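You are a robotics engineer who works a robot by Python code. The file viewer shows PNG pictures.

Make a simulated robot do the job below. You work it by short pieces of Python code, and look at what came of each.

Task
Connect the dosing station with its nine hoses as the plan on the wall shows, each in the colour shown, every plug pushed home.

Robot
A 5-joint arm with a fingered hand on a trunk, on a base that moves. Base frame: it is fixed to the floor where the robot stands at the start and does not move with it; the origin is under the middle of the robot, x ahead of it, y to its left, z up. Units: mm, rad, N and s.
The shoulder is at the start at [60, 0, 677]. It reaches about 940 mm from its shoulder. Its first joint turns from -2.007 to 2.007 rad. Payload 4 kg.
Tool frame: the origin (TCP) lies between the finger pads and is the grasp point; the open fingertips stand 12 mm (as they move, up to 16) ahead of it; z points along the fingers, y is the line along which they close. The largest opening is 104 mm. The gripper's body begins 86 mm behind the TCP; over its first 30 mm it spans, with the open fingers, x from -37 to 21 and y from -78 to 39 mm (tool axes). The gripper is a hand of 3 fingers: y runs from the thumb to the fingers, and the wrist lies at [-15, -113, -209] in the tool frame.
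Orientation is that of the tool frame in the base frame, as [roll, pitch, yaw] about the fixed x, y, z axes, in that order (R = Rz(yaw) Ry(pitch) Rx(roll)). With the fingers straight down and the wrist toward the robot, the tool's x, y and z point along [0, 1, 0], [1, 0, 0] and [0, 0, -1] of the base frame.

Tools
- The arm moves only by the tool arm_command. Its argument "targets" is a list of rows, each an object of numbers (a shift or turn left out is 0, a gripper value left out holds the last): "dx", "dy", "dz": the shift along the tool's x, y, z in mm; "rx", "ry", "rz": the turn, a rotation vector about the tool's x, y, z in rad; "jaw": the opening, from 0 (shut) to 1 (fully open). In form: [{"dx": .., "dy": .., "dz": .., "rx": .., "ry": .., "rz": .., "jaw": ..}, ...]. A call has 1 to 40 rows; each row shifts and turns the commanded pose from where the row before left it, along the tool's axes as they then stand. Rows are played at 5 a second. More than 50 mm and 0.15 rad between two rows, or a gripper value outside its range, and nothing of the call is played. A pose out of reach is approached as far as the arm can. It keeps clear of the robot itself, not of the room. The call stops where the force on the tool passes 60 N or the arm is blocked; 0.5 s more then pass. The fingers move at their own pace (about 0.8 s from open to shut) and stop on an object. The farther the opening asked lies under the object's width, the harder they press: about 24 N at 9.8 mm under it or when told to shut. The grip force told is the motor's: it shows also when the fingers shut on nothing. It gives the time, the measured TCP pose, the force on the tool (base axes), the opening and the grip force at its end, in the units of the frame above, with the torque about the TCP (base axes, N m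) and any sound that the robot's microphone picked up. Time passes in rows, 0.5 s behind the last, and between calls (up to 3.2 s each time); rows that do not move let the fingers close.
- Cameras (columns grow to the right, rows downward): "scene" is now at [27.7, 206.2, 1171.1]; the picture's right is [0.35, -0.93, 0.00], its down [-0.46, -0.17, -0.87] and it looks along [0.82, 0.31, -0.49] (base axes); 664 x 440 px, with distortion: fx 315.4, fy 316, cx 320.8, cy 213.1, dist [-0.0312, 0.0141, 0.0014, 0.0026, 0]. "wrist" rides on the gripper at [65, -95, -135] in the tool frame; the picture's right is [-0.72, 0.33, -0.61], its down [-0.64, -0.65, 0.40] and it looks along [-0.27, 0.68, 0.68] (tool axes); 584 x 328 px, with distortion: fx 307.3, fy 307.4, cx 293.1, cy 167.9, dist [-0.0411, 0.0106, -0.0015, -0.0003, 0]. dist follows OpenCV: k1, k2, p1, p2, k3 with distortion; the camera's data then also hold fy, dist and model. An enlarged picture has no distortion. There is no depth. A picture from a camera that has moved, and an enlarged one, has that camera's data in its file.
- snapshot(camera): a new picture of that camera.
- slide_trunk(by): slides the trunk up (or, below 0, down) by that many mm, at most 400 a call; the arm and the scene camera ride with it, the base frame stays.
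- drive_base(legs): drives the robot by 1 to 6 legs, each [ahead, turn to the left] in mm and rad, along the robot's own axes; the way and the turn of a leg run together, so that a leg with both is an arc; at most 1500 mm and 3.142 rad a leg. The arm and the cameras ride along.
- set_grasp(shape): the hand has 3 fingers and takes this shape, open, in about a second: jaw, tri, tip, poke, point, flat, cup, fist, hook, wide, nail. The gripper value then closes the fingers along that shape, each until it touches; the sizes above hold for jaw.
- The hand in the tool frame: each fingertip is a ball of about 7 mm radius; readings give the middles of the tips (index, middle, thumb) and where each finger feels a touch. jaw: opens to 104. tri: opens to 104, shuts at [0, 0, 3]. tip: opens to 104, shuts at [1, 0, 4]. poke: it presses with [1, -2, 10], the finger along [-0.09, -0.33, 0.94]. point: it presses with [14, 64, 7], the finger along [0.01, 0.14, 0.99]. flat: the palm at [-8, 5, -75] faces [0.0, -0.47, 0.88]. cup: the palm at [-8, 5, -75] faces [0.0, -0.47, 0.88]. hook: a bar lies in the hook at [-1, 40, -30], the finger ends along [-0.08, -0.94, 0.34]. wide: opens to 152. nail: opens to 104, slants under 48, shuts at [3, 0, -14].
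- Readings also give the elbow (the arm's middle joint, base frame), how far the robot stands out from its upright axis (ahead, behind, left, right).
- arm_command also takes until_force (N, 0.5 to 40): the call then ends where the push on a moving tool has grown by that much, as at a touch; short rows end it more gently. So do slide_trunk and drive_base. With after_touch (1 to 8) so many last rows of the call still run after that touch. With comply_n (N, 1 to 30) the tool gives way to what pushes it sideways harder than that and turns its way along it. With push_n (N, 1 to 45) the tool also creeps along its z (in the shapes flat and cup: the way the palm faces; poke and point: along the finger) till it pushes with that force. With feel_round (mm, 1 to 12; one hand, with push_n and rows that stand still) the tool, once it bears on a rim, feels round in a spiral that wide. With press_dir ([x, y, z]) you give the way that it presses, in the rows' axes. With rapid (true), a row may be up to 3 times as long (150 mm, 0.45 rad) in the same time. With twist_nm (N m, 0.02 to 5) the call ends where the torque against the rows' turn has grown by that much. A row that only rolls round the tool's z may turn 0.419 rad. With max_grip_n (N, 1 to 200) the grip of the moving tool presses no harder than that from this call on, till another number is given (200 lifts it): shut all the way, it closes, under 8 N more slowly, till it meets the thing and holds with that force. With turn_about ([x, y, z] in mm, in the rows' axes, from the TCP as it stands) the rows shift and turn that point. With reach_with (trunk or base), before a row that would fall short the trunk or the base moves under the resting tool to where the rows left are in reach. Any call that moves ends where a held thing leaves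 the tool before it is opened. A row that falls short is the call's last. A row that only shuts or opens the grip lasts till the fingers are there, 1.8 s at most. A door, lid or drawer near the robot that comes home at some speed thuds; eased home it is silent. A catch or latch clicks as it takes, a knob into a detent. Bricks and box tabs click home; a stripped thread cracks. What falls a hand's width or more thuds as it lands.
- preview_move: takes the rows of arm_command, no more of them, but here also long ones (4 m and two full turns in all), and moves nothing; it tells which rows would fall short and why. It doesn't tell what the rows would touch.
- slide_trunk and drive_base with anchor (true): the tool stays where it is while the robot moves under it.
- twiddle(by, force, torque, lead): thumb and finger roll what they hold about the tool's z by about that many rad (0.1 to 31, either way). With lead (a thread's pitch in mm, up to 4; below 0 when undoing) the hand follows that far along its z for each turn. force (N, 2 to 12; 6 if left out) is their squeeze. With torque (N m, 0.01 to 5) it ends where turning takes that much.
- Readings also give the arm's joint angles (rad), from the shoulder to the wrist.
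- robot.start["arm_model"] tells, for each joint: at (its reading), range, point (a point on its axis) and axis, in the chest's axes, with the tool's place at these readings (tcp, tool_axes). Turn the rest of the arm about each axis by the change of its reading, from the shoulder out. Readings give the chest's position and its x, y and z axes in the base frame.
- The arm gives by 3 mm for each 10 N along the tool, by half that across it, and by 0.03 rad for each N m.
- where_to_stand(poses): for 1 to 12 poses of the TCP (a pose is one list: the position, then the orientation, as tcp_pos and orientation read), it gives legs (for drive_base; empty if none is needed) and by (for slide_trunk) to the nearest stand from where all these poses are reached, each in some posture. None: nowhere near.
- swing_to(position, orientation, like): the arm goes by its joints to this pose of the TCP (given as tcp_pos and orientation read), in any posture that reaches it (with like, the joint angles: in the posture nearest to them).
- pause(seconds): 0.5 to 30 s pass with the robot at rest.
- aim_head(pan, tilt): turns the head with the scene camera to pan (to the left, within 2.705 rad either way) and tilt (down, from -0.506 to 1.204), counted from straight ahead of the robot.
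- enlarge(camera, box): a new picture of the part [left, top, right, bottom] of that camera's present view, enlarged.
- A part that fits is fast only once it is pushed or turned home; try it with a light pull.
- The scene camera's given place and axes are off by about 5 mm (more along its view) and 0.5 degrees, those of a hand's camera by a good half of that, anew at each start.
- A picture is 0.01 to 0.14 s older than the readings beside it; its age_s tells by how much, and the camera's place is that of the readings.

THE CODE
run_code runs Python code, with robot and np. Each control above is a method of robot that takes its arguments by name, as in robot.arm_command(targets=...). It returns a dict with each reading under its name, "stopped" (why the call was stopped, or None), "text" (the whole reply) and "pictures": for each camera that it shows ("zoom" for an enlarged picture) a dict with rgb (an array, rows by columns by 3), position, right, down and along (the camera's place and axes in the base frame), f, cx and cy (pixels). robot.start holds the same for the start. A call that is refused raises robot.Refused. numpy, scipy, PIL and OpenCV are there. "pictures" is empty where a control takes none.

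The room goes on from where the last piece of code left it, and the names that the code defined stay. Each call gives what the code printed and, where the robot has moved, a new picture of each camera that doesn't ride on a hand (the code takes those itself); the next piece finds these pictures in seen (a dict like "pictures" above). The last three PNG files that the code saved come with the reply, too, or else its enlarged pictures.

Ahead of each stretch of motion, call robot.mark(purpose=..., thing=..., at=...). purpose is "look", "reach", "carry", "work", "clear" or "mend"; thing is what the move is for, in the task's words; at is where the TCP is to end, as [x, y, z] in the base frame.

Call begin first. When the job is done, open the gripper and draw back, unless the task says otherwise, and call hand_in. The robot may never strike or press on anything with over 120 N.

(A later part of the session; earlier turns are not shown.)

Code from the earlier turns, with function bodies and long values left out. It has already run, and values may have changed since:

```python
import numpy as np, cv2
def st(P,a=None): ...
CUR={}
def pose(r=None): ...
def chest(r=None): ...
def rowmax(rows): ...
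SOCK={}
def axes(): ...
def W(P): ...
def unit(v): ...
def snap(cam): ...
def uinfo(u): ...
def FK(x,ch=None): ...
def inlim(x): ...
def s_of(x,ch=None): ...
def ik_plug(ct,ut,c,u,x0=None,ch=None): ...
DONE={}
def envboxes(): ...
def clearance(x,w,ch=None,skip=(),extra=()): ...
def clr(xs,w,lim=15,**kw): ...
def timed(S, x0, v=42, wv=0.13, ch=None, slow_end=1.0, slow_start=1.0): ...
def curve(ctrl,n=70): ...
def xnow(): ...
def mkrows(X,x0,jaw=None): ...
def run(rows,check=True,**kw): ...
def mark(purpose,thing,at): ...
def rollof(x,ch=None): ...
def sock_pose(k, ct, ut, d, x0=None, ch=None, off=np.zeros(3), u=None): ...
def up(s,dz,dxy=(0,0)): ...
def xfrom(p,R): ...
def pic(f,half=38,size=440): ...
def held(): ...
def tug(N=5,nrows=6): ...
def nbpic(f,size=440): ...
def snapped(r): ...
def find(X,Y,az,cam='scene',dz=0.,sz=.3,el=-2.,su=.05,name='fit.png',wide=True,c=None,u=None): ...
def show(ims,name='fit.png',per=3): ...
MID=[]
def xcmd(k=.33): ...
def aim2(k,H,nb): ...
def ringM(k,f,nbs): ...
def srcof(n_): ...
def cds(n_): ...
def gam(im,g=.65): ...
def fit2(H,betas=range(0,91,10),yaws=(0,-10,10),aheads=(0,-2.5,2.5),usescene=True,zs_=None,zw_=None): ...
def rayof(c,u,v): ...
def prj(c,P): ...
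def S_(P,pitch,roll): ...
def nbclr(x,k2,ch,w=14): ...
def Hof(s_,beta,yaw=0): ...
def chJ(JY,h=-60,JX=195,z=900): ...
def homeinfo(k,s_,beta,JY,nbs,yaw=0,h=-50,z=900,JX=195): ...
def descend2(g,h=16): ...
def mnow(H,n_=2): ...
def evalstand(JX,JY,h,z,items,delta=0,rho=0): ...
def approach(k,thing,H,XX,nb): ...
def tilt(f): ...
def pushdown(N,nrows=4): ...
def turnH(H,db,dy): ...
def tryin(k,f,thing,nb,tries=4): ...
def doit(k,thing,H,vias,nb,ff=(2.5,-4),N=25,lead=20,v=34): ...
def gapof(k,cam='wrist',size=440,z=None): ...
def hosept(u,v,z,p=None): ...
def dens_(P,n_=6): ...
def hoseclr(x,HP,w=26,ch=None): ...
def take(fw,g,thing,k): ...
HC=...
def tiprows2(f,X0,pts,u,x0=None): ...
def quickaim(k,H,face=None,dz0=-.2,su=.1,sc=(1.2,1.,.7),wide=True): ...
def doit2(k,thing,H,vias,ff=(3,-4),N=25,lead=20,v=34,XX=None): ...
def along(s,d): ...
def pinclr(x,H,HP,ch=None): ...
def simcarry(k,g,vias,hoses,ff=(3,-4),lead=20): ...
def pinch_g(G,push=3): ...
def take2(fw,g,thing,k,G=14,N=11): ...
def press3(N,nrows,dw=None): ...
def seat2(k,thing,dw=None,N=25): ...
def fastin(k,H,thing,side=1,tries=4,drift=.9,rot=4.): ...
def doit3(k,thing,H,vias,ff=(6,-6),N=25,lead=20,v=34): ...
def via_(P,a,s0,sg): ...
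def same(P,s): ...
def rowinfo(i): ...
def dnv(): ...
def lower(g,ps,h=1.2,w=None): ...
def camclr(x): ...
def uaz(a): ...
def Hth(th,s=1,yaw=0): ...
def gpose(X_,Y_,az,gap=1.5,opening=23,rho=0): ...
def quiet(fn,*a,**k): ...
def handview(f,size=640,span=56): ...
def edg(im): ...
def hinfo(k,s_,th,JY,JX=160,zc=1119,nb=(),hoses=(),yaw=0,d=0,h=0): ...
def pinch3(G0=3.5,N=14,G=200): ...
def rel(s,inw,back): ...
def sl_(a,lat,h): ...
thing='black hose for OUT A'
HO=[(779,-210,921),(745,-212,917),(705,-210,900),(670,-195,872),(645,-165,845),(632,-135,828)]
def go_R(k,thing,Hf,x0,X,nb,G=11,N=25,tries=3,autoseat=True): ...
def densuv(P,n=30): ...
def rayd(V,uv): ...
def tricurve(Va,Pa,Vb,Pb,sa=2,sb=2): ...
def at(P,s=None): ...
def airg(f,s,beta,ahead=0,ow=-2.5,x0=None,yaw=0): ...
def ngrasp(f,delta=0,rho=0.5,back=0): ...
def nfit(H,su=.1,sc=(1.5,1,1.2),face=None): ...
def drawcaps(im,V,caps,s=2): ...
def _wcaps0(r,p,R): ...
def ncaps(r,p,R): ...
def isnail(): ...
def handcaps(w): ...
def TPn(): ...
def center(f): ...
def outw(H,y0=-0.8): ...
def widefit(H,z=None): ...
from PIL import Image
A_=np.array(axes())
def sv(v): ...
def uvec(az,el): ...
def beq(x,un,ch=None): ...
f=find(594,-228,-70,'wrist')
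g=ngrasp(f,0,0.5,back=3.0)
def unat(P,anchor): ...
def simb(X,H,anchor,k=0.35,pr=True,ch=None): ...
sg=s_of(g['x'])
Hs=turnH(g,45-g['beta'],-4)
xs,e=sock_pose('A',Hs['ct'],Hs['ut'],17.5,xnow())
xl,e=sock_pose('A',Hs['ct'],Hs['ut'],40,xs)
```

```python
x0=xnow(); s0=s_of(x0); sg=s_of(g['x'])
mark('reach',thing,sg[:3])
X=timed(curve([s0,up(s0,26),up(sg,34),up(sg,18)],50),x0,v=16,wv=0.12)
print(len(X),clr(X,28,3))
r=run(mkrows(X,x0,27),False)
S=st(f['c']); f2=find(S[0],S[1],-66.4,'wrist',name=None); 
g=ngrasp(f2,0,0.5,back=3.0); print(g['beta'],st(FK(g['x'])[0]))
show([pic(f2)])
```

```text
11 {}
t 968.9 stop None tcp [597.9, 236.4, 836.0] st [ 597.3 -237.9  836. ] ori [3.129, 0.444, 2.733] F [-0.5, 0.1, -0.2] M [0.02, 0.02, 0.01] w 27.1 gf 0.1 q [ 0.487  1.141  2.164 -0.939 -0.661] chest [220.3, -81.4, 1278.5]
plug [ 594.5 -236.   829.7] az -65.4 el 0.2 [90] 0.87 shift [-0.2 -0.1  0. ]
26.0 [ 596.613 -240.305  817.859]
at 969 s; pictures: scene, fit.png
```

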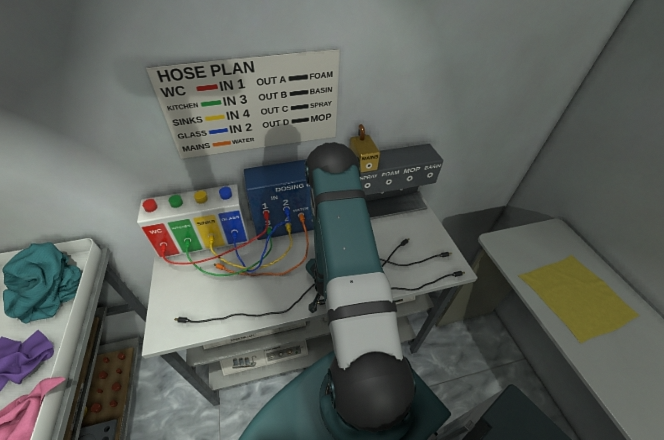

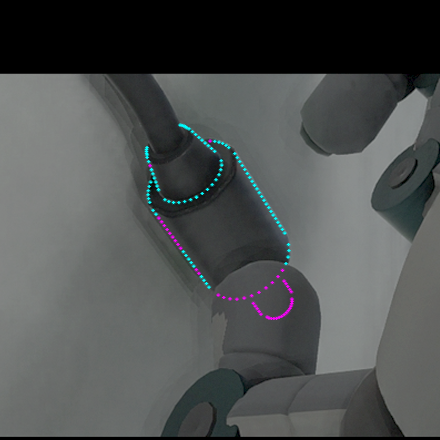

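```python
def ntake(g,thing):
    x0=xcmd(); sg=s_of(g['x']); s0=s_of(x0)
    mark('reach',thing,sg[:3])
    X=timed(curve([s0,up(sg,0.45*(s0[2]-sg[2])),up(sg,-1.5)],24),x0,v=7,wv=0.1)
    run(mkrows(X,x0),False,until_force=2.5)
    run([{},{},dict(jaw=0.0),{}],False,push_n=3.5,press_dir=dnv(),max_grip_n=6)
    H=nfit(g,su=0.08); print(outw(H),H['frac'],st(H['c']).round(1),uinfo(H['u']))
    return H
Nn=ntake(g,thing); show([pic(Nn)])
```

```text
t 970.7 stop None tcp [599.0, 234.4, 816.3] st [ 596.7 -240.1  816.3] ori [3.129, 0.457, 2.744] F [0.7, 0.2, 1.5] M [0.03, 0.0, -0.03] w 27.3 gf 0.1 q [ 0.49   1.206  2.126 -0.97  -0.677] chest [220.3, -81.5, 1278.5]
  > touch: [[6.5, 16.3, -7.0], -, -]
t 972.0 stop None tcp [597.9, 233.2, 816.6] st [ 595.1 -240.2  816.6] ori [3.13, 0.455, 2.745] F [0.2, -0.7, 3.5] M [0.03, -0.01, 0.0] w 15.4 gf 6.1 q [ 0.489  1.204  2.126 -0.97  -0.675] chest [220.1, -81.6, 1278.5]
  > mean force: [0.41, 0.03, 3.0]
  > touch: [[5.2, 9.4, -9.4], -, [4.9, -9.4, -13.5]]
in hand [ -0.45   0.16 -13.73] beta 25.4 yaw -0.2 az -66.1 el 0.9 inl [87] 0.90
out -1.97 ahead 1.94 beta 25.4 yaw -0.2 0.8969072164948454 [ 594.4 -236.6  829.1] az -66.1 el 0.9
at 972 s; pictures: scene, fit.png
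```

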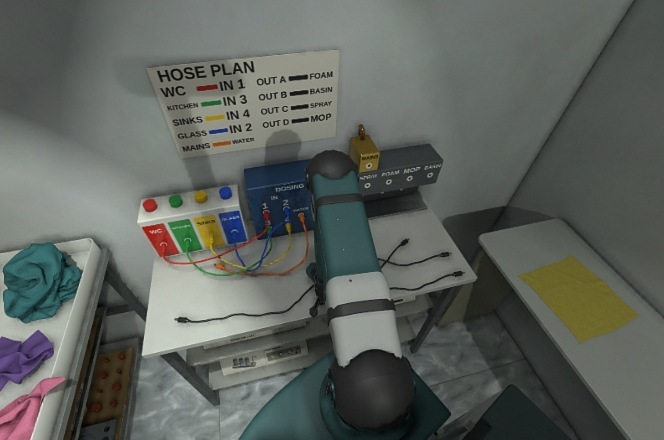

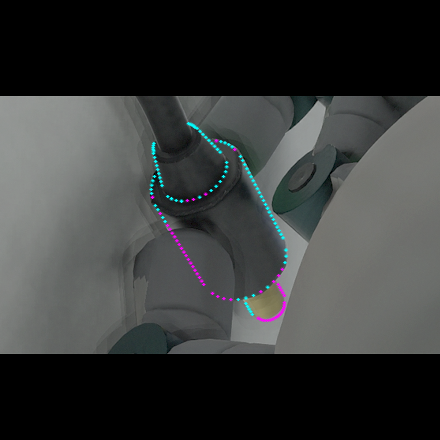

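```python
x0=xcmd(); sg=s_of(x0)
mid=[(602,-241,850,2.22,-1.0),(640,-255,900,1.92,-1.6),(710,-266,955,2.02,-2.2),(765,-266,962,2.33,-2.33)]
ctrl=[sg]+[np.r_[W(m[:3]),m[3],m[4]] for m in mid]
X=timed(curve(ctrl,90),x0,v=22,wv=0.10); assert all(inlim(x) for x in X)
mark('carry',thing,ctrl[-1][:3])
r=run(mkrows(X,x0),False,max_grip_n=24)
Nn=widefit(dict(ct=np.array([1.0,-1.4,-15.5]),ut=Hth(38,-1,-4)['ut'])); print(outw(Nn),uinfo(Nn['u']))
show([pic(Nn)])
pw=snap('wrist'); Image.fromarray(pw['rgb']).resize((1168,656),Image.LANCZOS).save('c.png')
```

```text
t 976.9 stop None tcp [739.8, 330.7, 960.1] st [ 765.3 -266.5  960.1] ori [-1.867, 0.548, -1.511] F [-0.3, -0.6, -0.3] M [0.04, 0.0, 0.0] w 11.6 gf 11.1 q [ 0.459  0.953  1.913 -0.536 -2.335] chest [220.5, -81.3, 1278.5]
  > touch: [[4.6, 8.4, -13.4], -, [3.3, -8.7, -15.1]]
   wide [  1.5  -1.7 -15.2] out -1.10 ahead 1.53 beta 33.6 yaw -1.3 0.93
out -1.10 ahead 1.53 beta 33.6 yaw -1.3 az 15.8 el 18.5
at 978 s; pictures: scene, fit.png, c.png
```

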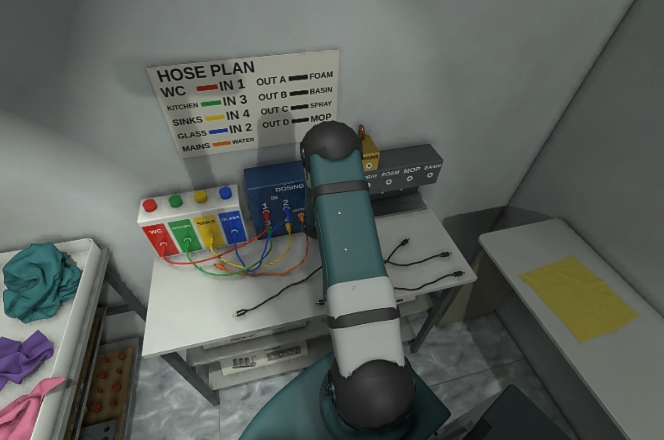

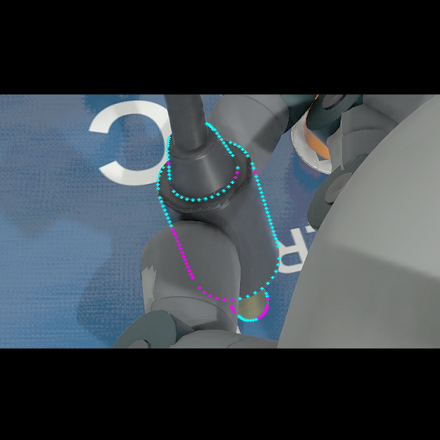

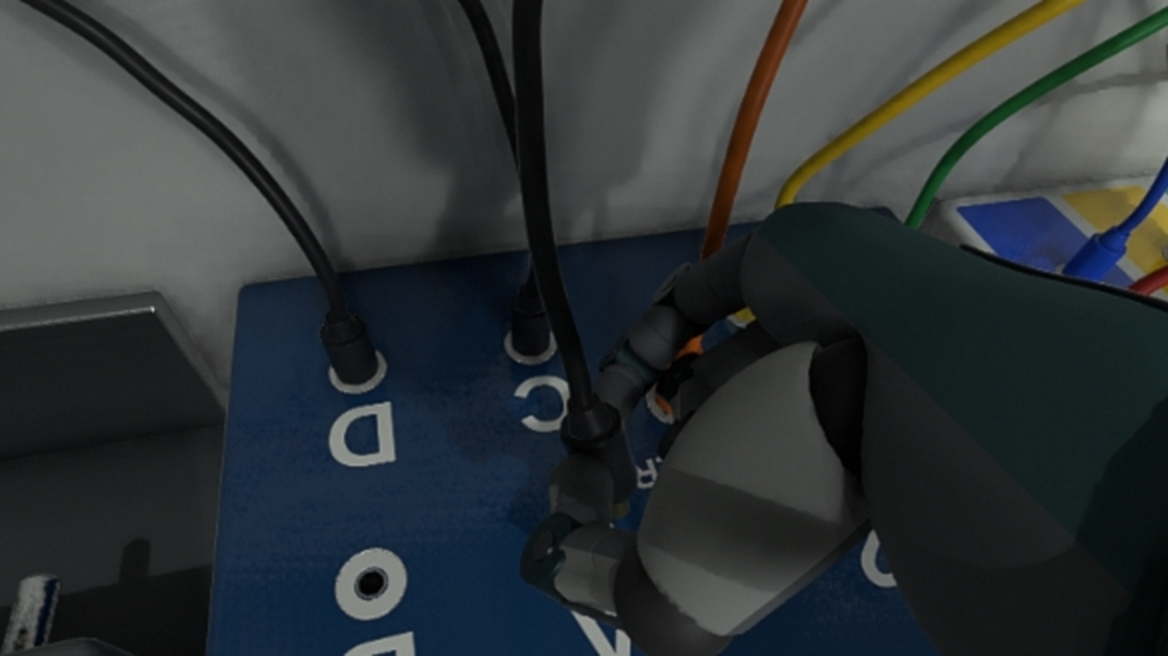

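```python
Nn=nfit(turnH(Nn,2,0),su=.2); print(outw(Nn),uinfo(Nn['u']),Nn['frac'])
r=robot.snapshot(camera='wrist'); print(r.get('t'),[k for k in r.keys()][:6])
Nn=nfit(Nn,su=.2); print(outw(Nn),uinfo(Nn['u']),Nn['frac'])
print(cds('ringM')); print(cds('center')); print(cds('tiltfix'))
```

```text
in hand [  1.61  -1.82 -15.3 ] beta 35.5 yaw -1.8 az 13.8 el 17.9 inl [99] 0.91
out -1.09 ahead 1.54 beta 35.5 yaw -1.8 az 13.8 el 17.9 0.908256880733945
None ['stopped', 'text', 'taken', 'pictures']
in hand [  1.67  -1.9  -15.4 ] beta 35.5 yaw -1.8 az 13.9 el 18.0 inl [101] 0.94
out -1.08 ahead 1.54 beta 35.5 yaw -1.8 az 13.9 el 18.0 0.9351851851851852
ringM: f 'pose' [] unpack_seque =>p1, R1; f 'pics' [] 0 [] 'position' [] =>C; np .diag 1.0 build_list1 3 * 500.0 build_list1 3 * + C1 build_list1 =>J; np .zeros 6 C1 build_list1 =>e; build_list0 =>used; <code object <lambda> at 0x7f5c91442d30, file "code194", line 3> make_functio =>sk; build_list0 f 'nbs' =>; nbs get_iter for_iter =>j; wzoom SOCK j [] 4 C2 =>z2; toolof z2 C1 unpack_seque =>p2, R2; Cam corr z2 'wrist' C2 C1 =>cam; wcaps CUR p2, R2 C3 f 'c' [] 20 f 'u' [] * - f 'c' [] 22 f 'u' [] * + 9.5 build_tuple3 build_list1 + =>caps; trackring cam SOCK j [] caps (1.2, 1.5, 1.2) ('sg',) C4 =>rg; f 'nbs' [] .append cam .p rg build_tuple2 C1 rg 'n' [] 22 bool(<) pop_jump_if_ rg 'n' [] 0.5 rg 'of' [] * bool(<) pop_jump_if_ used .append j 'bad' rg 'n' [] rg 'of' [] build_tuple4 C1 jump_backwar p1, R1 R2 .T rg 'X' [] p2 - @ @ + =>X; unit SOCK j [] C - C1 =>v; unit np .cross v build_list0 (1, 0, 0.3) list_extend C2 C1 =>a; np .cross v a C2 =>b; np .array a 0.25 / b 0.25 / v 2.0 / build_list3 C1 =>Wt; J .append Wt np .c_ np .eye 3 C1 sk SOCK j [] C - C1 unary_negati build_tuple2 [] @ C1 e .append Wt X SOCK j [] - @ C1 used .append j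 rg 'n' [] st X SOCK j [] - C1 .round 1 C1 .tolist C0 build_tuple3 C1 jump_backwar end_for np .linalg .lstsq np .vstack J C1 np .concatenate e C1 None ('rcond',) C3 0 [] =>d; SOCK k [] d None 3 binary_slice + np .cross d 3 None binary_slice SOCK k [] C - C2 + =>X; dict X sum <code object <genexpr> at 0x7f5c91270470, file "code194", line 11> make_functio used get_iter C0 C1 0 np .zeros (0, 3) C1 ('X', 'n', 'of', 'pts') C4 f 'ring' =>; st f 'c' [] 25.2 f 'u' [] * + X - C1 f 'err' =>; print '   rings' used '->' st X SOCK k [] - C1 .round 1 C1 C4 f return_value 


center: isnail C0 pop_jump_if_ _centerTip f C1 return_value held C0 pop_jump_if_ f return_value CUR 'touch' [] =>t; TY .append t 0 [] 1 [] t 2 [] 1 [] + 2 / C1 np .mean TY -3 None binary_slice C1 0.3 - =>y0; f 'ct' [] f 'ut' [] =>ut, ct; unit ct np .array build_list0 (65, -95, -135.0) list_extend C1 - C1 =>v; unit np .cross ut build_list0 (0, 1, 0) list_extend C2 C1 =>n; n np .sign n 2 [] C1 *= =>n; TPn C0 =>tp; ct, ut tp, ct - ut @ * + =>pin; np .array v 1 [] 0.5 / v, n @ 1.2 / build_list2 C1 =>A_; np .array y0, pin 1 [] - 0.5 / -1.4 ct, tp - n @ - 1.2 / build_list2 C1 =>b; float A_, b @ A_, A_ @ 0.7 + / C1 =>d; f 'pose' [] unpack_seque =>p, R; ct, d v * + f 'ct' =>; p, R f 'ct' [] @ + f 'c' =>; d, f 'slid' =>; 'ring' f contains_op pop_jump_if_ st f 'c' [] 25.2 f 'u' [] * + f 'ring' [] 'X' [] - C1 f 'err' =>; f return_value 


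tiltfix: f 'pics' [] 0 [] =>p; pinvis p, f 'c' [] f 'u' [] C3 unpack_seque =>rim, tip; =>cs, D; =>q1, q2; np .linspace -0.15 0.4 111 C3 =>g_; float np .interp tip, rim - unary_negati g_ get_iter x swap build_list0 swap get_iter for_iter =>x; Vmodel x, D C2 unary_negati list_append jump_backwar end_for swap =>x; g_ C3 C1 =>c2; quiet pop_jump_if_ print '   pin %.2f (q %.2f %.2f) cos fit %.3f by pin %.3f' tip, rim - q1, q2 cs, c2 build_tuple5 % C1 c2, cs q1, q2 build_tuple4 return_value swap swap =>x; reraise
at 979 s; pictures: 1561_zoom.png, 1563_zoom.png
```

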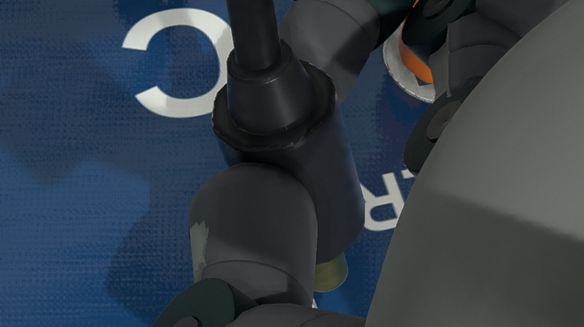

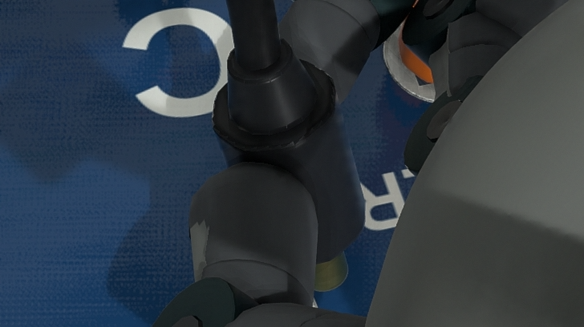

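```python
r=robot.enlarge(camera='wrist',box=[200,150,346,232]); print(r['taken'],r['text'][:600])
print(cds('quickaim')); print(cds('fastin')); print(cds('tiprows2')); print(cds('wzoom'))
```

```text
Traceback (most recent call last):
  File "code409", line 1, in <module>
    r=robot.enlarge(camera='wrist',box=[200,150,346,232]); print(r['taken'],r['text'][:600])
                                                                 ~^^^^^^^^^
KeyError: 'taken'
at 979 s; pictures: 1564_zoom.png
```

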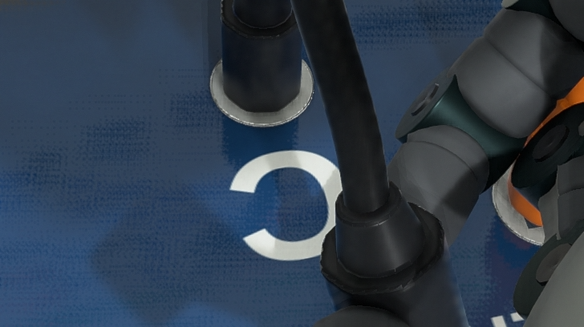

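```python
print(r['text'][:700]); r=robot.snapshot(camera='wrist'); print(r['taken'],r['text'][:700])
print(cds('quickaim')); print(cds('fastin')); print(cds('tiprows2')); print(cds('wzoom'))
```

```text
3.97 times; it has an f, cx and cy of its own
 taken
quickaim: pose C0 unpack_seque =>p, R; wzoom p, R H 'ct' [] 8 H 'ut' [] * + @ + 3.6 C2 =>z; see z, H k, su face, sc False ('su', 'face', 'sc', 'show') C7 =>f; f 'frac' [] 0.7 bool(<) pop_jump_if_ wide pop_jump_if_ face pop_jump_if_ CL .redirect_stdout IO .StringIO C0 C1 before_with widefit H, z C2 =>Hw_; None None None C2 see z Hw_ k, su sc False ('su', 'sc', 'show') C6 =>f; f 'ring' [] =>rg; unit rg 'X' [] f 'cam' [] .C - C1 =>v; abs v 2 [] C1 0.6 bool(>) pop_jump_if_ rg 'X' [] 0.7 v * SOCK k [] 2 [] dz0 + rg 'X' [] 2 [] - * v 2 [] / + rg 'X' =>; H 'ut' [] 0 [] 0 bool(>) pop_jump_if_ face pop_jump_if_ CL .redirect_stdout IO .StringIO C0 C1 before_with tiltfix f C1 unpack_seque =>c2, cs; =>q1; =>q2; None None None C2 c2 0.005 -= =>c2; max q1 q2 C2 0.2 bool(>) pop_jump_if_ min q1 q2 C2 0.06 bool(>) pop_jump_if_ abs c2 cs - C1 0.09 bool(<) pop_jump_if_ unit f 'c' [] f 'pics' [] 0 [] 'position' [] - C1 =>v; unit f 'u' [] f 'u' [] v @ v * - C1 =>a; c2, cs + 2 / =>c2; a np .sqrt 1 c2, c2 * - C1 * c2, v * + f 'u' =>; f 'pose' [] 1 [] .T f 'u' [] @ f 'ut' =>; center f C1 st f 'c' [] 25.2 f 'u' [] * + rg 'X' [] - C1 f 'err' =>; print '   aim t' CUR 't' [] f 'ct' [] .round 1 C1 'b %.0f y %.0f' np .degrees np .arctan2 f 'ut' [] 2 [] abs f 'ut' [] 0 [] C1 C2 C1 np .degrees np .arcsin f 'ut' [] 1 [] C1 C1 build_tuple2 % uinfo f 'u' [] C1 'fit %.2f' f 'frac' [] % 'ring' st rg 'X' [] SOCK k [] - C1 .round 1 C1 rg 'n' [] 'err' f 'err' [] .round 1 C1 C11 MID .append f C1 f return_value push_exc_inf with_except_ pop_jump_if_ reraise pop_except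 jump_backwar copy pop_except reraise push_exc_inf with_except_ pop_jump_if_ reraise pop_except jump_backwar copy pop_except reraise 


fastin: axes C0 unpack_seque =>n, l; =>z; MID None None build_slice2 delete_subsc quickaim k, H C2 =>f; mark 'work' thing SOCK k [] 14 n * - C3 range tries C1 get_iter for_iter =>i; held C0 pop_jump_if_ f 'frac' [] 0.62 bool(<) pop_jump_if_ f 'ring' [] 'n' [] 22 bool(<) pop_jump_if_ print 'LOST OR BAD FIT' C1 f False build_tuple2 swap return_value f 'err' [] =>e; tilt f C1 =>ta; f 'u' [] =>u; ta 4 bool(>) pop_jump_if_ unit u, n u - min ta 2.5 - ta / rot, ta / C2 * + C1 =>u; ta 15 bool(>) pop_jump_if_ np .hypot e 1 None binary_slice C0 8 bool(>) pop_jump_if_ run tiprows f, f 'ring' [] 'X' [] min e 0 [] -2.5 C2 build_tuple1 unit f 'u' [] n, f 'u' [] - min 0.6 8 ta / C2 * + C1 ('u',) C4 False ('check',) C2 quickaim k, f C2 =>f; jump_backwar side =>d; i 0 bool(==) pop_jump_if_ drift jump_forward 0.5 drift * =>a; 22.5 u, l @ * =>yc; 15.0 u, z @ * =>zc; -1.4 d unary_negati a 1.6 + * 0 build_tuple3 1.1 d unary_negati a 1.5 + * 0 build_tuple3 1.6 d unary_negati a 0.6 + * 0 build_tuple3 1.9 d unary_negati a 0.3 - * 0 build_tuple3 2.2 d unary_negati a 1.1 - * 0 build_tuple3 3.6 0.5 yc * 0.5 zc * build_tuple3 5 yc zc build_tuple3 6.8 yc zc build_tuple3 8.5 yc zc build_tuple3 build_list9 =>pts; e 0 [] -4.5 bool(<) pop_jump_if_ np .hypot e 1 None binary_slice C0 3.5 bool(>) pop_jump_if_ -2.5 pts 0 [] 1 [] 0 build_tuple3 build_list1 pts + =>pts; run tiprows2 f, f 'ring' [] 'X' [] pts u C4 False 4.5 ('check', 'until_force') C3 =>r; held C0 pop_jump_if_ print 'LOST' C1 f False build_tuple2 swap return_value quickaim k, f f 'ring' [] 'X' [] (1.3, 1, 0.6) 0.1 ('face', 'sc', 'su') C5 =>f; f 'err' [] 0 [] 2.6 bool(>) pop_jump_if_ jump_backwar f 'frac' [] 0.62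 bool(>) pop_jump_if_ jump_backwar f True build_tuple2 swap return_value end_for f False build_tuple2 return_value 


tiprows2: axes C0 unpack_seque =>n, l; =>z; chest C0 =>ch; x0 pop_jump_if_ xfrom f 'pose' [] C0 jump_forward x0 =>x0; x0 =>x; build_list0 =>X; pts get_iter for_iter unpack_seque =>o, dy; =>dz; ik_plug f 'ct' [] f 'ut' [] X0, o n * + dy, l * + dz, z * + 25.2 u * - u, x ch C6 unpack_seque =>x, e; e 0.1 bool(<) pop_jump_if_ inlim x C1 pop_jump_if_  x, e build_tuple2 C0 raise_vararg X .append x C1 jump_backwar end_for mkrows X, x0 C2 return_value 


wzoom: pose C0 unpack_seque =>p, R; R CAMT 1 [] @ =>Rc; dict meta W4 C1 p, R CAMT 0 [] @ + Rc None None build_slice2 0 build_tuple2 [] Rc None None build_slice2 1 build_tuple2 [] Rc None None build_slice2 2 build_tuple2 [] ('position', 'right', 'down', 'along') C5 =>cam; zoom 'wrist' proj corr cam 'wrist' C2 X C2 0.5 + k ('k',) C3 return_value
at 979 s; pictures: none, as the robot has not moved
```

```python
def bof(H): return float(np.degrees(np.arctan2(H['ut'][2],abs(H['ut'][0]))))
def adv(f,db):
    # plug state after it has swivelled by db degrees about the pinch
    H=turnH(f,db,0); a=float((f['ct']-TPn())@f['ut']); g_=dict(f); g_['ut']=H['ut']; g_['ct']=f['ct']+a*(H['ut']-f['ut'])
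    p_,R_=f['pose']; g_['u']=R_@g_['ut']; g_['c']=p_+R_@g_['ct']; return g_
def nlook(H,X,face=None,su=0.12):
    f=quiet(nfit,H,su=su,sc=(1.2,1,0.8),face=face)
    if f['frac']<0.72 and face is None: f=widefit(H)
    f['ring']=dict(X=X,n=99,of=0,pts=np.zeros((0,3))); center(f)
    f['err']=st(f['c']+25.2*f['u']-X); f['t']=CUR['t']
    print('   t',CUR['t'],outw(f),uinfo(f['u']),'fit %.2f'%f['frac'],'err',f['err'].round(1)); MID.append(f); return f
MID[:]=[]
Hp=adv(Nn,-2.0)
x0=xcmd(); xs,e=sock_pose('A',Hp['ct'],Hp['ut'],17.5,x0)
X=timed(curve([s_of(x0),0.5*(s_of(x0)+s_of(xs))-np.r_[6*axes()[0],0,0],s_of(xs)],30),x0,v=20,wv=0.12)
print(len(X),clr(X,11,10))
mark('carry',thing,FK(xs)[0])
run(mkrows(X,x0),False)
f=aim2('A',Hp,['B','C']); f['t']=CUR['t']; MID.append(f); RX=f['ring']['X']; print(outw(f))
f2=nlook(f,RX)
show([pic(f),pic(f2)]+[nbpic({'nb':q}) for q in f['nbs']])
```

```text
8 {}
t 980.8 stop None tcp [758.1, 350.8, 957.0] st [ 792.4 -264.4  957. ] ori [-2.282, 0.387, -1.928] F [-0.3, 0.2, -0.1] M [0.02, -0.02, 0.01] w 10.8 gf 10.6 q [ 0.452  0.969  1.567  0.166 -2.049] chest [220.5, -81.3, 1278.5]
  > touch: [[3.3, 7.5, -13.9], -, [3.6, -9.5, -15.0]]
in hand [  1.21  -2.18 -15.41] beta 30.2 yaw -5.8 az -0.4 el 5.6 inl [104] 0.99
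   rings [('B', 50, [-0.4, 1.6, 0.4]), ('C', 53, [1.1, 1.9, -1.3])] -> [-0.   1.5  0.2]
   -> az -0.4 el 5.6 slid 1.4 tip-ring [-3.1  1.5  4.8] m -0.3
out -0.95 ahead 2.36 beta 30.2 yaw -5.8
   t 980.8 out -1.02 ahead 2.43 beta 27.5 yaw -6.0 az 1.4 el 7.7 fit 0.99 err [-3.1  2.3  5.9]
at 983 s; pictures: scene, fit.png
```

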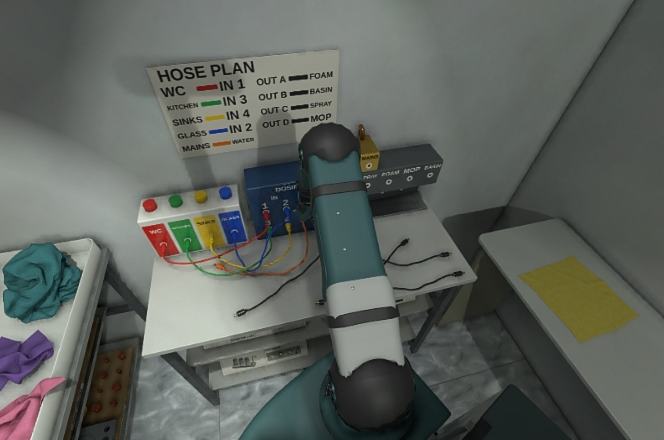

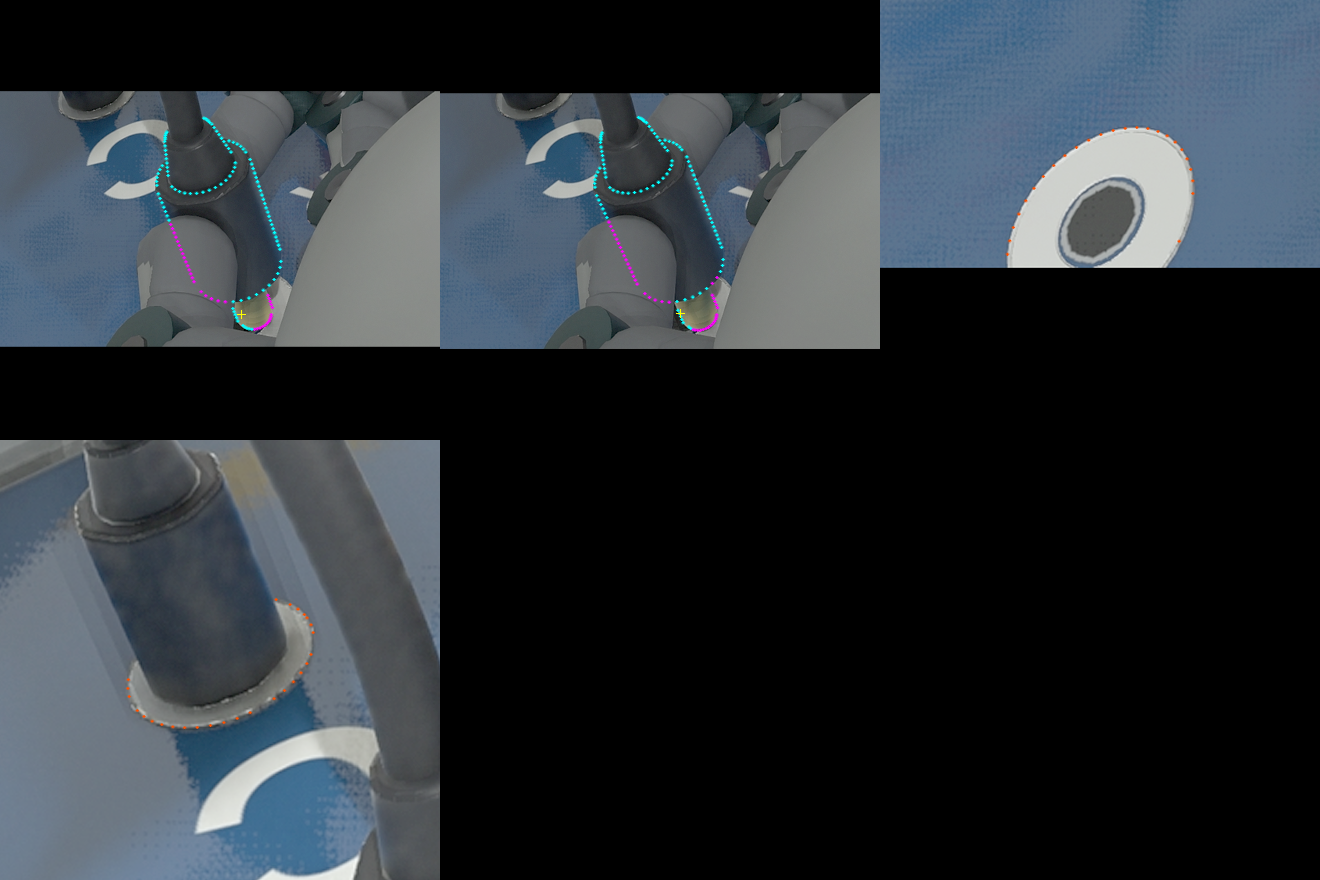

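```python
def nenter(k,f,RX,ff,tl=5.0,F=3.5,deep=8.5):
    n,l,z=axes(); fp=adv(f,ff); ta=np.degrees(np.arccos(fp['u']@n))
    u=fp['u'] if ta<=tl else unit(n+unit(fp['u']-n*(fp['u']@n))*np.tan(np.radians(tl)))
    rot=max(ta-tl,0); e=st(fp['c']+25.2*fp['u']-RX)
    db=unit(adv(fp,1)['u']-fp['u']); lat=u-n*(u@n); lb=db*(lat@db)      # tilt that the pivot can give up
    yc,zc=23*(lb@l),23*(lb@z)
    o0=min(max(e[0],-3.0),-1.8)
    pre=[(o0,0,0)]
    if np.hypot(e[1],e[2])>1.2 or rot>1: pre+=[(-1.4,0,0)]
    pts=pre+[(-0.3,0,0),(1.0,0,0),(2.5,0,0),(4.2,.35*yc,.35*zc),(6.2,.75*yc,.75*zc),(deep,yc,zc)]
    rows=tiprows2(fp,RX,pts,u)
    if rowmax(rows)[1]>0.148:
        um=unit(u+fp['u']); rows=None
        x0=xfrom(*fp['pose']); ch=chest()
        xm,_=ik_plug(fp['ct'],fp['ut'],RX+o0*n-25.2*um,um,x0,ch)
        rows=mkrows([xm],x0)+tiprows2(fp,RX,pts,u,xm)
    mark('work',thing,SOCK[k]-14*n)
    return run(rows,False,until_force=F)
print(rowmax([dict(dx=1,dy=0,dz=0,rx=0.1,ry=0,rz=0)]))
f=nlook(adv(f2,-3),RX)
if bof(f)>=21 and held():
    r=nenter('A',f,RX,-1.8,tl=5.5)
    f=nlook(f,RX,face=RX,su=0.12)
show([pic(q) for q in MID[-2:]])
```

```text
(np.float64(1.0), np.float64(0.1))
   t 980.8 out -1.08 ahead 2.30 beta 24.3 yaw -4.2 az 4.9 el 8.7 fit 0.98 err [-3.5  4.   6.5]
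t 989.3 stop stopped in row 8: the force on the tool changed by as much as was asked; the commanded pose now lies on the row's line, as far along as the tool got tcp [763.4, 352.1, 954.8] st [ 797.1 -267.1  954.8] ori [-2.349, 0.315, -2.008] F [-0.1, -1.2, 0.8] M [0.02, -0.02, -0.04] w 11.0 gf 19.6 q [ 0.456  1.018  1.44   0.339 -1.99 ] chest [220.4, -81.5, 1278.5]
  > touch: [[3.6, 7.6, -13.9], -, [2.2, -8.7, -15.0]]
   t 989.3 out -1.08 ahead 2.67 beta 22.4 yaw -6.3 az 1.1 el 6.3 fit 0.96 err [ 4.7 -0.8  1.3]
at 989 s; pictures: scene, fit.png
```

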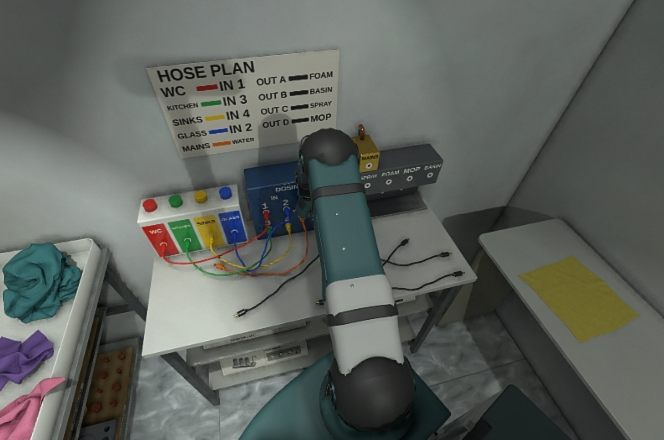

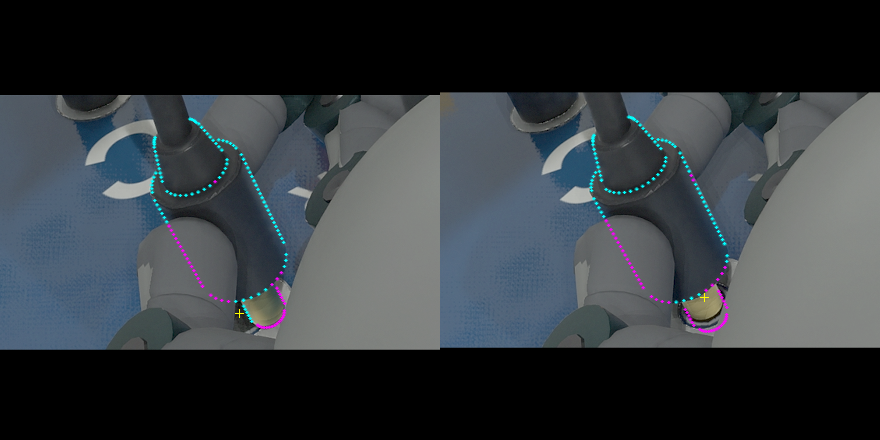

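```python
def nsquare(k,f,RX,beta,depth,yaw=None,F=6,m=None):
    n,l,z=axes(); ch=chest(); x0=xfrom(*f['pose'])
    e=f['err']; mouth=f['c']+(25.2-0.5*e[0])*f['u']; B=mouth-n*((mouth-RX)@n)   # bore centre on the face
    y0=np.degrees(np.arcsin(f['ut'][1])); yaw=y0 if yaw is None else yaw
    db=beta-bof(f); m=m or max(3,int(abs(db)/4)+1); X=[]; x=x0
    tip0=f['c']+25.2*f['u']
    for i in range(1,m+1):
        a=i/m; H=adv(f,db*a); H['ut']=turnH(H,0,(yaw-y0)*min(1,1.5*a))['ut']
        au=min(1,1.5*a); u=unit(f['u']*(1-au)+n*au)
        tip=(tip0-n*((tip0-RX)@n))*(1-au)+B*au+n*(e[0]+(depth-e[0])*a)
        x,er=ik_plug(H['ct'],H['ut'],tip-25.2*u,u,x,ch); assert er<0.1 and inlim(x); X.append(x)
    print(clr(X,11,8),st(B-RX).round(1))
    r=run(mkrows(X,x0),False,until_force=F)
    return nlook(H,B,face=B,su=0.1),B
f,B=nsquare('A',f,RX,34,8.0,yaw=-4.5)
show([pic(f)])
```

```text
{'unit': (4.3, 'tprox', 2)} [-0.  -0.8  1. ]
t 990.4 stop None tcp [765.1, 353.2, 954.4] st [ 799.1 -267.5  954.4] ori [-2.286, 0.344, -1.887] F [-2.2, -2.6, -3.6] M [-0.02, -0.01, 0.04] w 10.9 gf 24.4 q [ 0.456  0.997  1.503  0.243 -2.098] chest [220.5, -81.4, 1278.4]
  > touch: [[1.6, 6.8, -12.2], -, [2.2, -9.1, -14.1]]
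   t 990.4 out -1.02 ahead 1.46 beta 29.1 yaw -2.9 az 4.8 el 2.0 fit 0.93 err [ 3.8 -1.4 -0.3]
at 991 s; pictures: scene, fit.png
```

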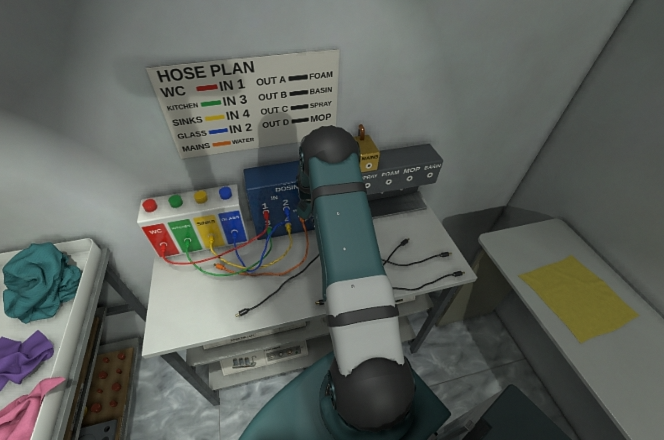

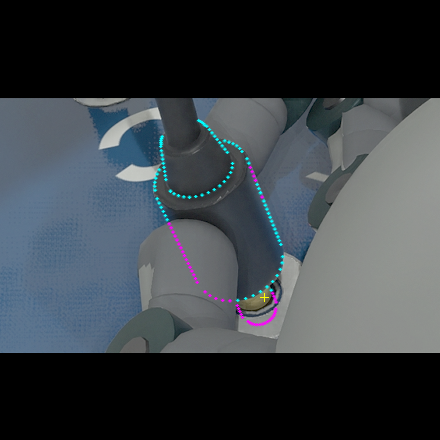

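```python
print(cds('snapped')); print(cds('shift')); print(cds('tug'))
n,l,z=axes()
mark('work',thing,SOCK['A']-12*n)
r=press3(24,7,dw=1.3*l-0.3*z)
print(snapped(r))
f=nlook(f,B,face=B,su=0.1); show([pic(f)])
```

```text
snapped: 'snap' r 'text' [] contains_op copy pop_jump_if_ 'click' r 'text' [] contains_op return_value 


shift: xnow C0 =>x0; ik_s np .r_ s_of x0 C1 None 3 binary_slice dw + s_of x0 C1 3 None binary_slice build_tuple2 [] x0 C2 =>x1; mkrows x1 build_list1 x0, jaw C3 return_value 


tug: pose C0 unpack_seque =>p, R; R .T unary_negati axes C0 0 [] @ get_iter v swap build_list0 swap get_iter for_iter =>v; float v C1 list_append jump_backwar end_for =>dn; =>v; run range nrows C1 get_iter i swap build_list0 swap get_iter for_iter =>i; dict C0 list_append jump_backwar end_for swap =>i; False N, dn ('check', 'push_n', 'press_dir') C4 =>r; tips C0 print '    pull' round float np .array r 'force' [] C1 axes C0 0 [] @ C1 1 C2 C2 r return_value swap swap =>v; reraise swap swap =>i; reraise 


t 992.6 stop None tcp [772.8, 362.7, 956.7] st [ 811.2 -265.9  956.7] ori [-2.289, 0.344, -1.89] F [-12.5, -12.8, 1.1] M [0.15, -0.09, 0.0] w 11.3 gf 24.5 q [ 0.452  1.028  1.433  0.284 -2.093] chest [216.9, -82.4, 1279.1]
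  > mean force: [-9.35, -11.39, -0.59]
  > touch: [[6.8, 7.4, -15.4], -, [5.5, -9.3, -13.5]]
  > heard: snap
   tips [7.0, 11.2, -13.6] [6.4, -14.2, -15.8] mid [-9.7, -1.7, -58.6]
True
   t 992.6 out -0.63 ahead -1.65 beta 31.3 yaw -6.0 az 1.1 el 2.5 fit 0.92 err [13.5  0.6  0.7]
at 993 s; pictures: scene, fit.png
```

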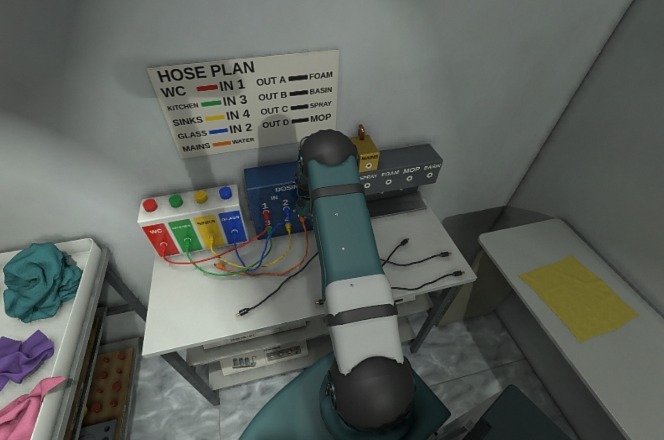

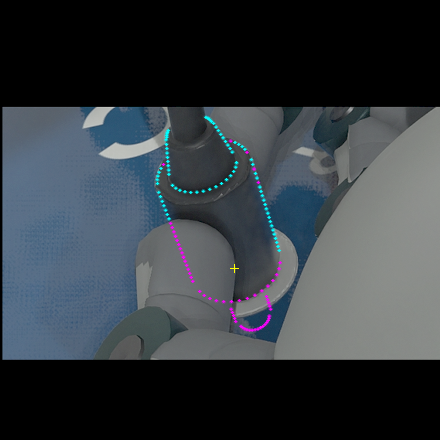

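```python
r=tug(4,6)
f=nlook(adv(f,0),B,face=B,su=0.1)
mark('clear',thing,pose()[0])
run([dict(jaw=0.25)],False); DONE['A']=thing
im=gapof('A','wrist'); show([pic(f),im]); print(cds('leave')); print(cds('travel'))
```

```text
t 994.0 stop None tcp [770.0, 360.4, 956.8] st [ 807.6 -265.6  956.8] ori [-2.286, 0.352, -1.891] F [4.4, 3.2, 2.9] M [0.02, 0.0, -0.12] w 9.2 gf 23.8 q [ 0.454  1.007  1.471  0.255 -2.091] chest [219.2, -81.0, 1279.3]
  > mean force: [1.1, -0.75, 1.35]
  > touch: [[6.7, 8.1, -14.1], -, [2.9, -9.3, -12.9]]
   tips [7.0, 11.1, -12.9] [3.8, -13.8, -15.4] mid [-9.7, -1.7, -58.6]
    pull 5.4
   t 994.0 out 0.06 ahead 1.20 beta 31.9 yaw -2.7 az 3.0 el 0.2 fit 0.98 err [11.5  0.2  0.6]
t 996.2 stop None tcp [771.0, 361.6, 956.6] st [ 809.2 -265.4  956.6] ori [-2.286, 0.352, -1.891] F [1.1, -0.4, 0.8] M [0.01, -0.03, -0.03] w 27.0 gf 0.0 q [ 0.454  1.011  1.466  0.258 -2.091] chest [218.7, -81.4, 1279.3]
  > mean force: [-0.64, -0.15, -1.02]
A gap to SOCK 0.3 to ring 0.4 [67] 0.68 ring [ 0.2 -0.1  1. ] 23 31
leave: xnow C0 =>x0; s_of x0 C1 =>s0; FK x0 C1 unpack_seque =>p, R; axes C0 0 [] =>n; R None None build_slice2 2 build_tuple2 [] unary_negati =>d; unit d, d n @ n * - C1 =>d; x0, s0 s0 np .r_ 38 d * 14 n * - 0 0 build_tuple3 [] + build_tuple3 return_value 


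travel: timed curve ctrl 90 C2 x0, v wv ('v', 'wv') C4 =>X; clr X, w lim C3 =>c; print 'rows' len X C1 'lim' all <code object <genexpr> at 0x7f5c9144dd30, file "<string>", line 7> make_functio X get_iter C0 C1 c C5 range openrows C1 get_iter i swap build_list0 swap get_iter for_iter =>i; dict w 104 / ('jaw',) C1 list_append jump_backwar end_for swap =>i; mkrows X, x0 w C3 + =>rows; go pop_jump_if_ all <code object <genexpr> at 0x7f5c9144de30, file "<string>", line 10> make_functio X get_iter C0 C1 pop_jump_if_  raise_vararg run rows C1 return_value X return_value swap swap =>i; reraise
at 996 s; pictures: scene, fit.png
```

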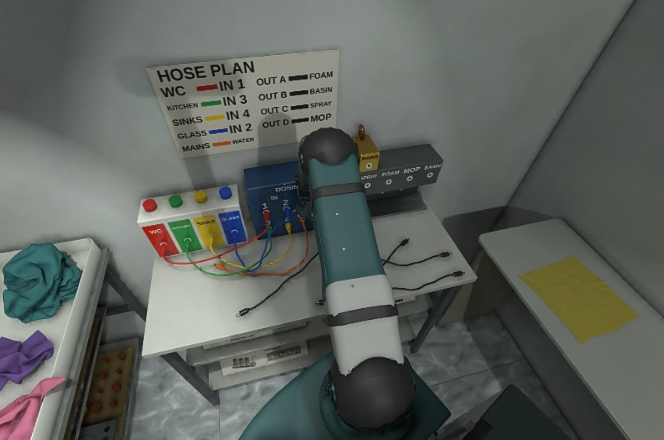

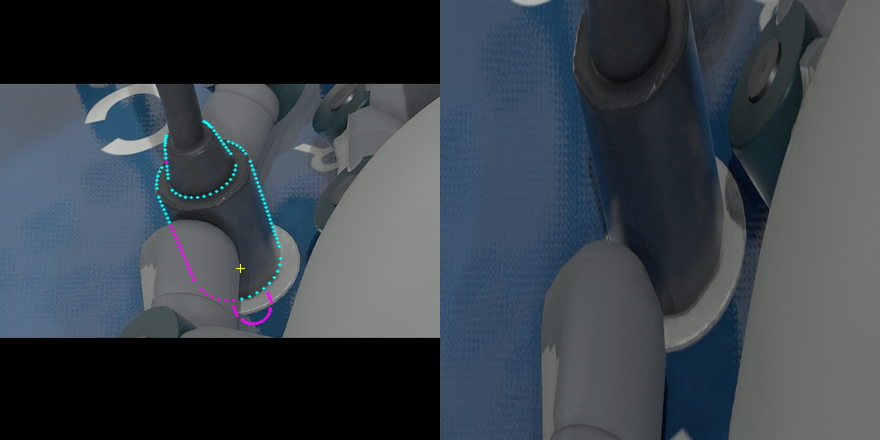

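```python
def HN(b,s=-1,yaw=-4,ahead=2.0):
    ut=Hth(b,s,yaw)['ut']; n_=unit(np.cross(ut,[0,1,0])); n_*=np.sign(n_[2])
    return dict(ct=TPn()+np.array([0,-1.2,0])+ahead*ut-1.2*n_,ut=ut)
def ninfo(k,s,b,ch,yaw=-4,d=0):
    H=HN(b,s,yaw); xs,e=sock_pose(k,H['ct'],H['ut'],d,np.array([0,0.8,1.3,0.5,2.0*s]),ch=ch)
    c=clearance(xs,11,ch=ch,skip=('ttip','tip','tdist','dist','tprox'))
    print(k,s,b,xs.round(2),inlim(xs) and e<.1,'roll',round(rollof(xs,ch)),{k_:(round(float(v[0]),1),str(v[1])) for k_,v in c.items() if v[0]<22})
    return xs
print(cds('chJ')); print(TPn(), HN(30), f['ct'])
chS=chJ(-450,0,160,1279)
for b in (5,10,15,20,25,30): ninfo('B',1,b,chS)
for k_ in ('BASIN','MOP','FOAM','SPRAY','MAINS'):
    for b in (15,25,35,50): ninfo(k_,-1,b,chS)
print(envboxes())
```

```text
chJ: np .radians h C1 =>h; chest_at JX 60 np .cos h C1 * - JY 60 np .sin h C1 * - h build_list3 z C2 return_value 


[  2.8   0.  -14. ] {'ct': array([  0.472,  -1.34 , -14.042]), 'ut': array([-0.864, -0.07 ,  0.499])} [  2.345  -1.602 -14.35 ]
B 1 5 [-0.15  1.14  1.13  0.84  1.83] True roll 38 {'unit': (-0.8, 'wrist'), 'disp': (10.3, 'palm'), 'mains': (18.1, 'wrist')}
B 1 10 [-0.16  1.1   1.23  0.72  1.89] True roll 39 {'unit': (4.3, 'thenar'), 'disp': (14.9, 'palm')}
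B 1 15 [-0.16  1.06  1.32  0.59  1.95] True roll 40 {'unit': (7.8, 'thenar'), 'disp': (19.8, 'palm')}
B 1 20 [-0.16  1.04  1.4   0.47  2.01] True roll 42 {'unit': (9.2, 'mid')}
B 1 25 [-0.16  1.02  1.46  0.36  2.07] True roll 44 {'unit': (9.9, 'mid')}
B 1 30 [-0.17  1.    1.53  0.25  2.14] True roll 46 {'unit': (10.6, 'mid')}
BASIN -1 15 [ 0.31  1.14  0.99  0.84 -2.1 ] True roll 42 {'disp': (0.8, 'm2')}
BASIN -1 25 [ 0.31  1.04  1.21  0.57 -2.23] True roll 46 {'disp': (4.9, 'm2')}
BASIN -1 35 [ 0.31  0.98  1.38  0.32 -2.37] True roll 53 {'disp': (9.0, 'm2')}
BASIN -1 50 [ 0.32  0.95  1.57 -0.02 -2.64] True roll 65 {'disp': (14.7, 'mid')}
MOP -1 15 [ 0.2   1.07  1.12  0.78 -1.99] True roll 40 {'disp': (0.8, 'm2')}
MOP -1 25 [ 0.2   0.99  1.32  0.53 -2.11] True roll 44 {'disp': (4.9, 'm2')}
MOP -1 35 [ 0.2   0.94  1.47  0.29 -2.24] True roll 49 {'disp': (9.0, 'm2')}
MOP -1 50 [ 0.2   0.91  1.64 -0.03 -2.49] True roll 59 {'disp': (14.7, 'mid')}
FOAM -1 15 [ 0.08  1.04  1.19  0.75 -1.86] True roll 39 {'disp': (0.8, 'm2'), 'mains': (-13.4, 'wrist')}
FOAM -1 25 [ 0.07  0.96  1.37  0.51 -1.98] True roll 42 {'disp': (4.9, 'm2'), 'mains': (4.4, 'wrist')}
FOAM -1 35 [ 0.07  0.91  1.52  0.28 -2.11] True roll 46 {'disp': (9.0, 'm2')}
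FOAM -1 50 [ 0.08  0.88  1.68 -0.03 -2.34] True roll 54 {'disp': (14.7, 'mid')}
SPRAY -1 15 [-0.05  1.04  1.2   0.75 -1.74] True roll 38 {'unit': (9.9, 'palm'), 'disp': (0.8, 'm2'), 'mains': (-20.8, 'wrist')}
SPRAY -1 25 [-0.05  0.96  1.38  0.51 -1.85] True roll 40 {'unit': (20.5, 'palm'), 'disp': (4.9, 'm2'), 'mains': (0.8, 'wrist')}
SPRAY -1 35 [-0.05  0.91  1.52  0.28 -1.97] True roll 43 {'disp': (9.0, 'm2'), 'mains': (14.2, 'thenar')}
SPRAY -1 50 [-0.05  0.87  1.69 -0.02 -2.19] True roll 49 {'disp': (14.7, 'mid')}
MAINS -1 15 [-0.05  0.89  1.2   0.89 -1.73] True roll 38 {'mains': (0.8, 'm2')}
MAINS -1 25 [-0.06  0.8   1.38  0.66 -1.84] True roll 40 {'mains': (4.9, 'm2')}
MAINS -1 35 [-0.06  0.74  1.54  0.44 -1.96] True roll 43 {'mains': (9.1, 'm2')}
MAINS -1 50 [-0.06  0.68  1.72  0.13 -2.18] True roll 49 {'disp': (21.3, 'mid'), 'mains': (14.7, 'mid')}
{'table': ([480, -745, 700], [1000, 325, np.float64(821.2763376921869)]), 'bottles': ([np.float64(812.5725589675526), -9, np.float64(821.2763376921869)], [930, 311, 1045]), 'unit': ([np.float64(812.5725589675526), -375, np.float64(821.2763376921869)], [930, -42, 1080]), 'disp': ([np.float64(812.5725589675526), -728, 963], [930, -408, 1062]), 'tray': ([np.float64(812.5725589675526), -728, np.float64(821.2763376921869)], [930, -408, np.float64(833.2763376921869)]), 'mains': ([np.float64(812.5725589675526), -476, 1060], [930, -409, 1146]), 'wall': ([900, -1300, 0], [1000, 1000, 3000])}
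at 996 s; pictures: none, as the robot has not moved
```

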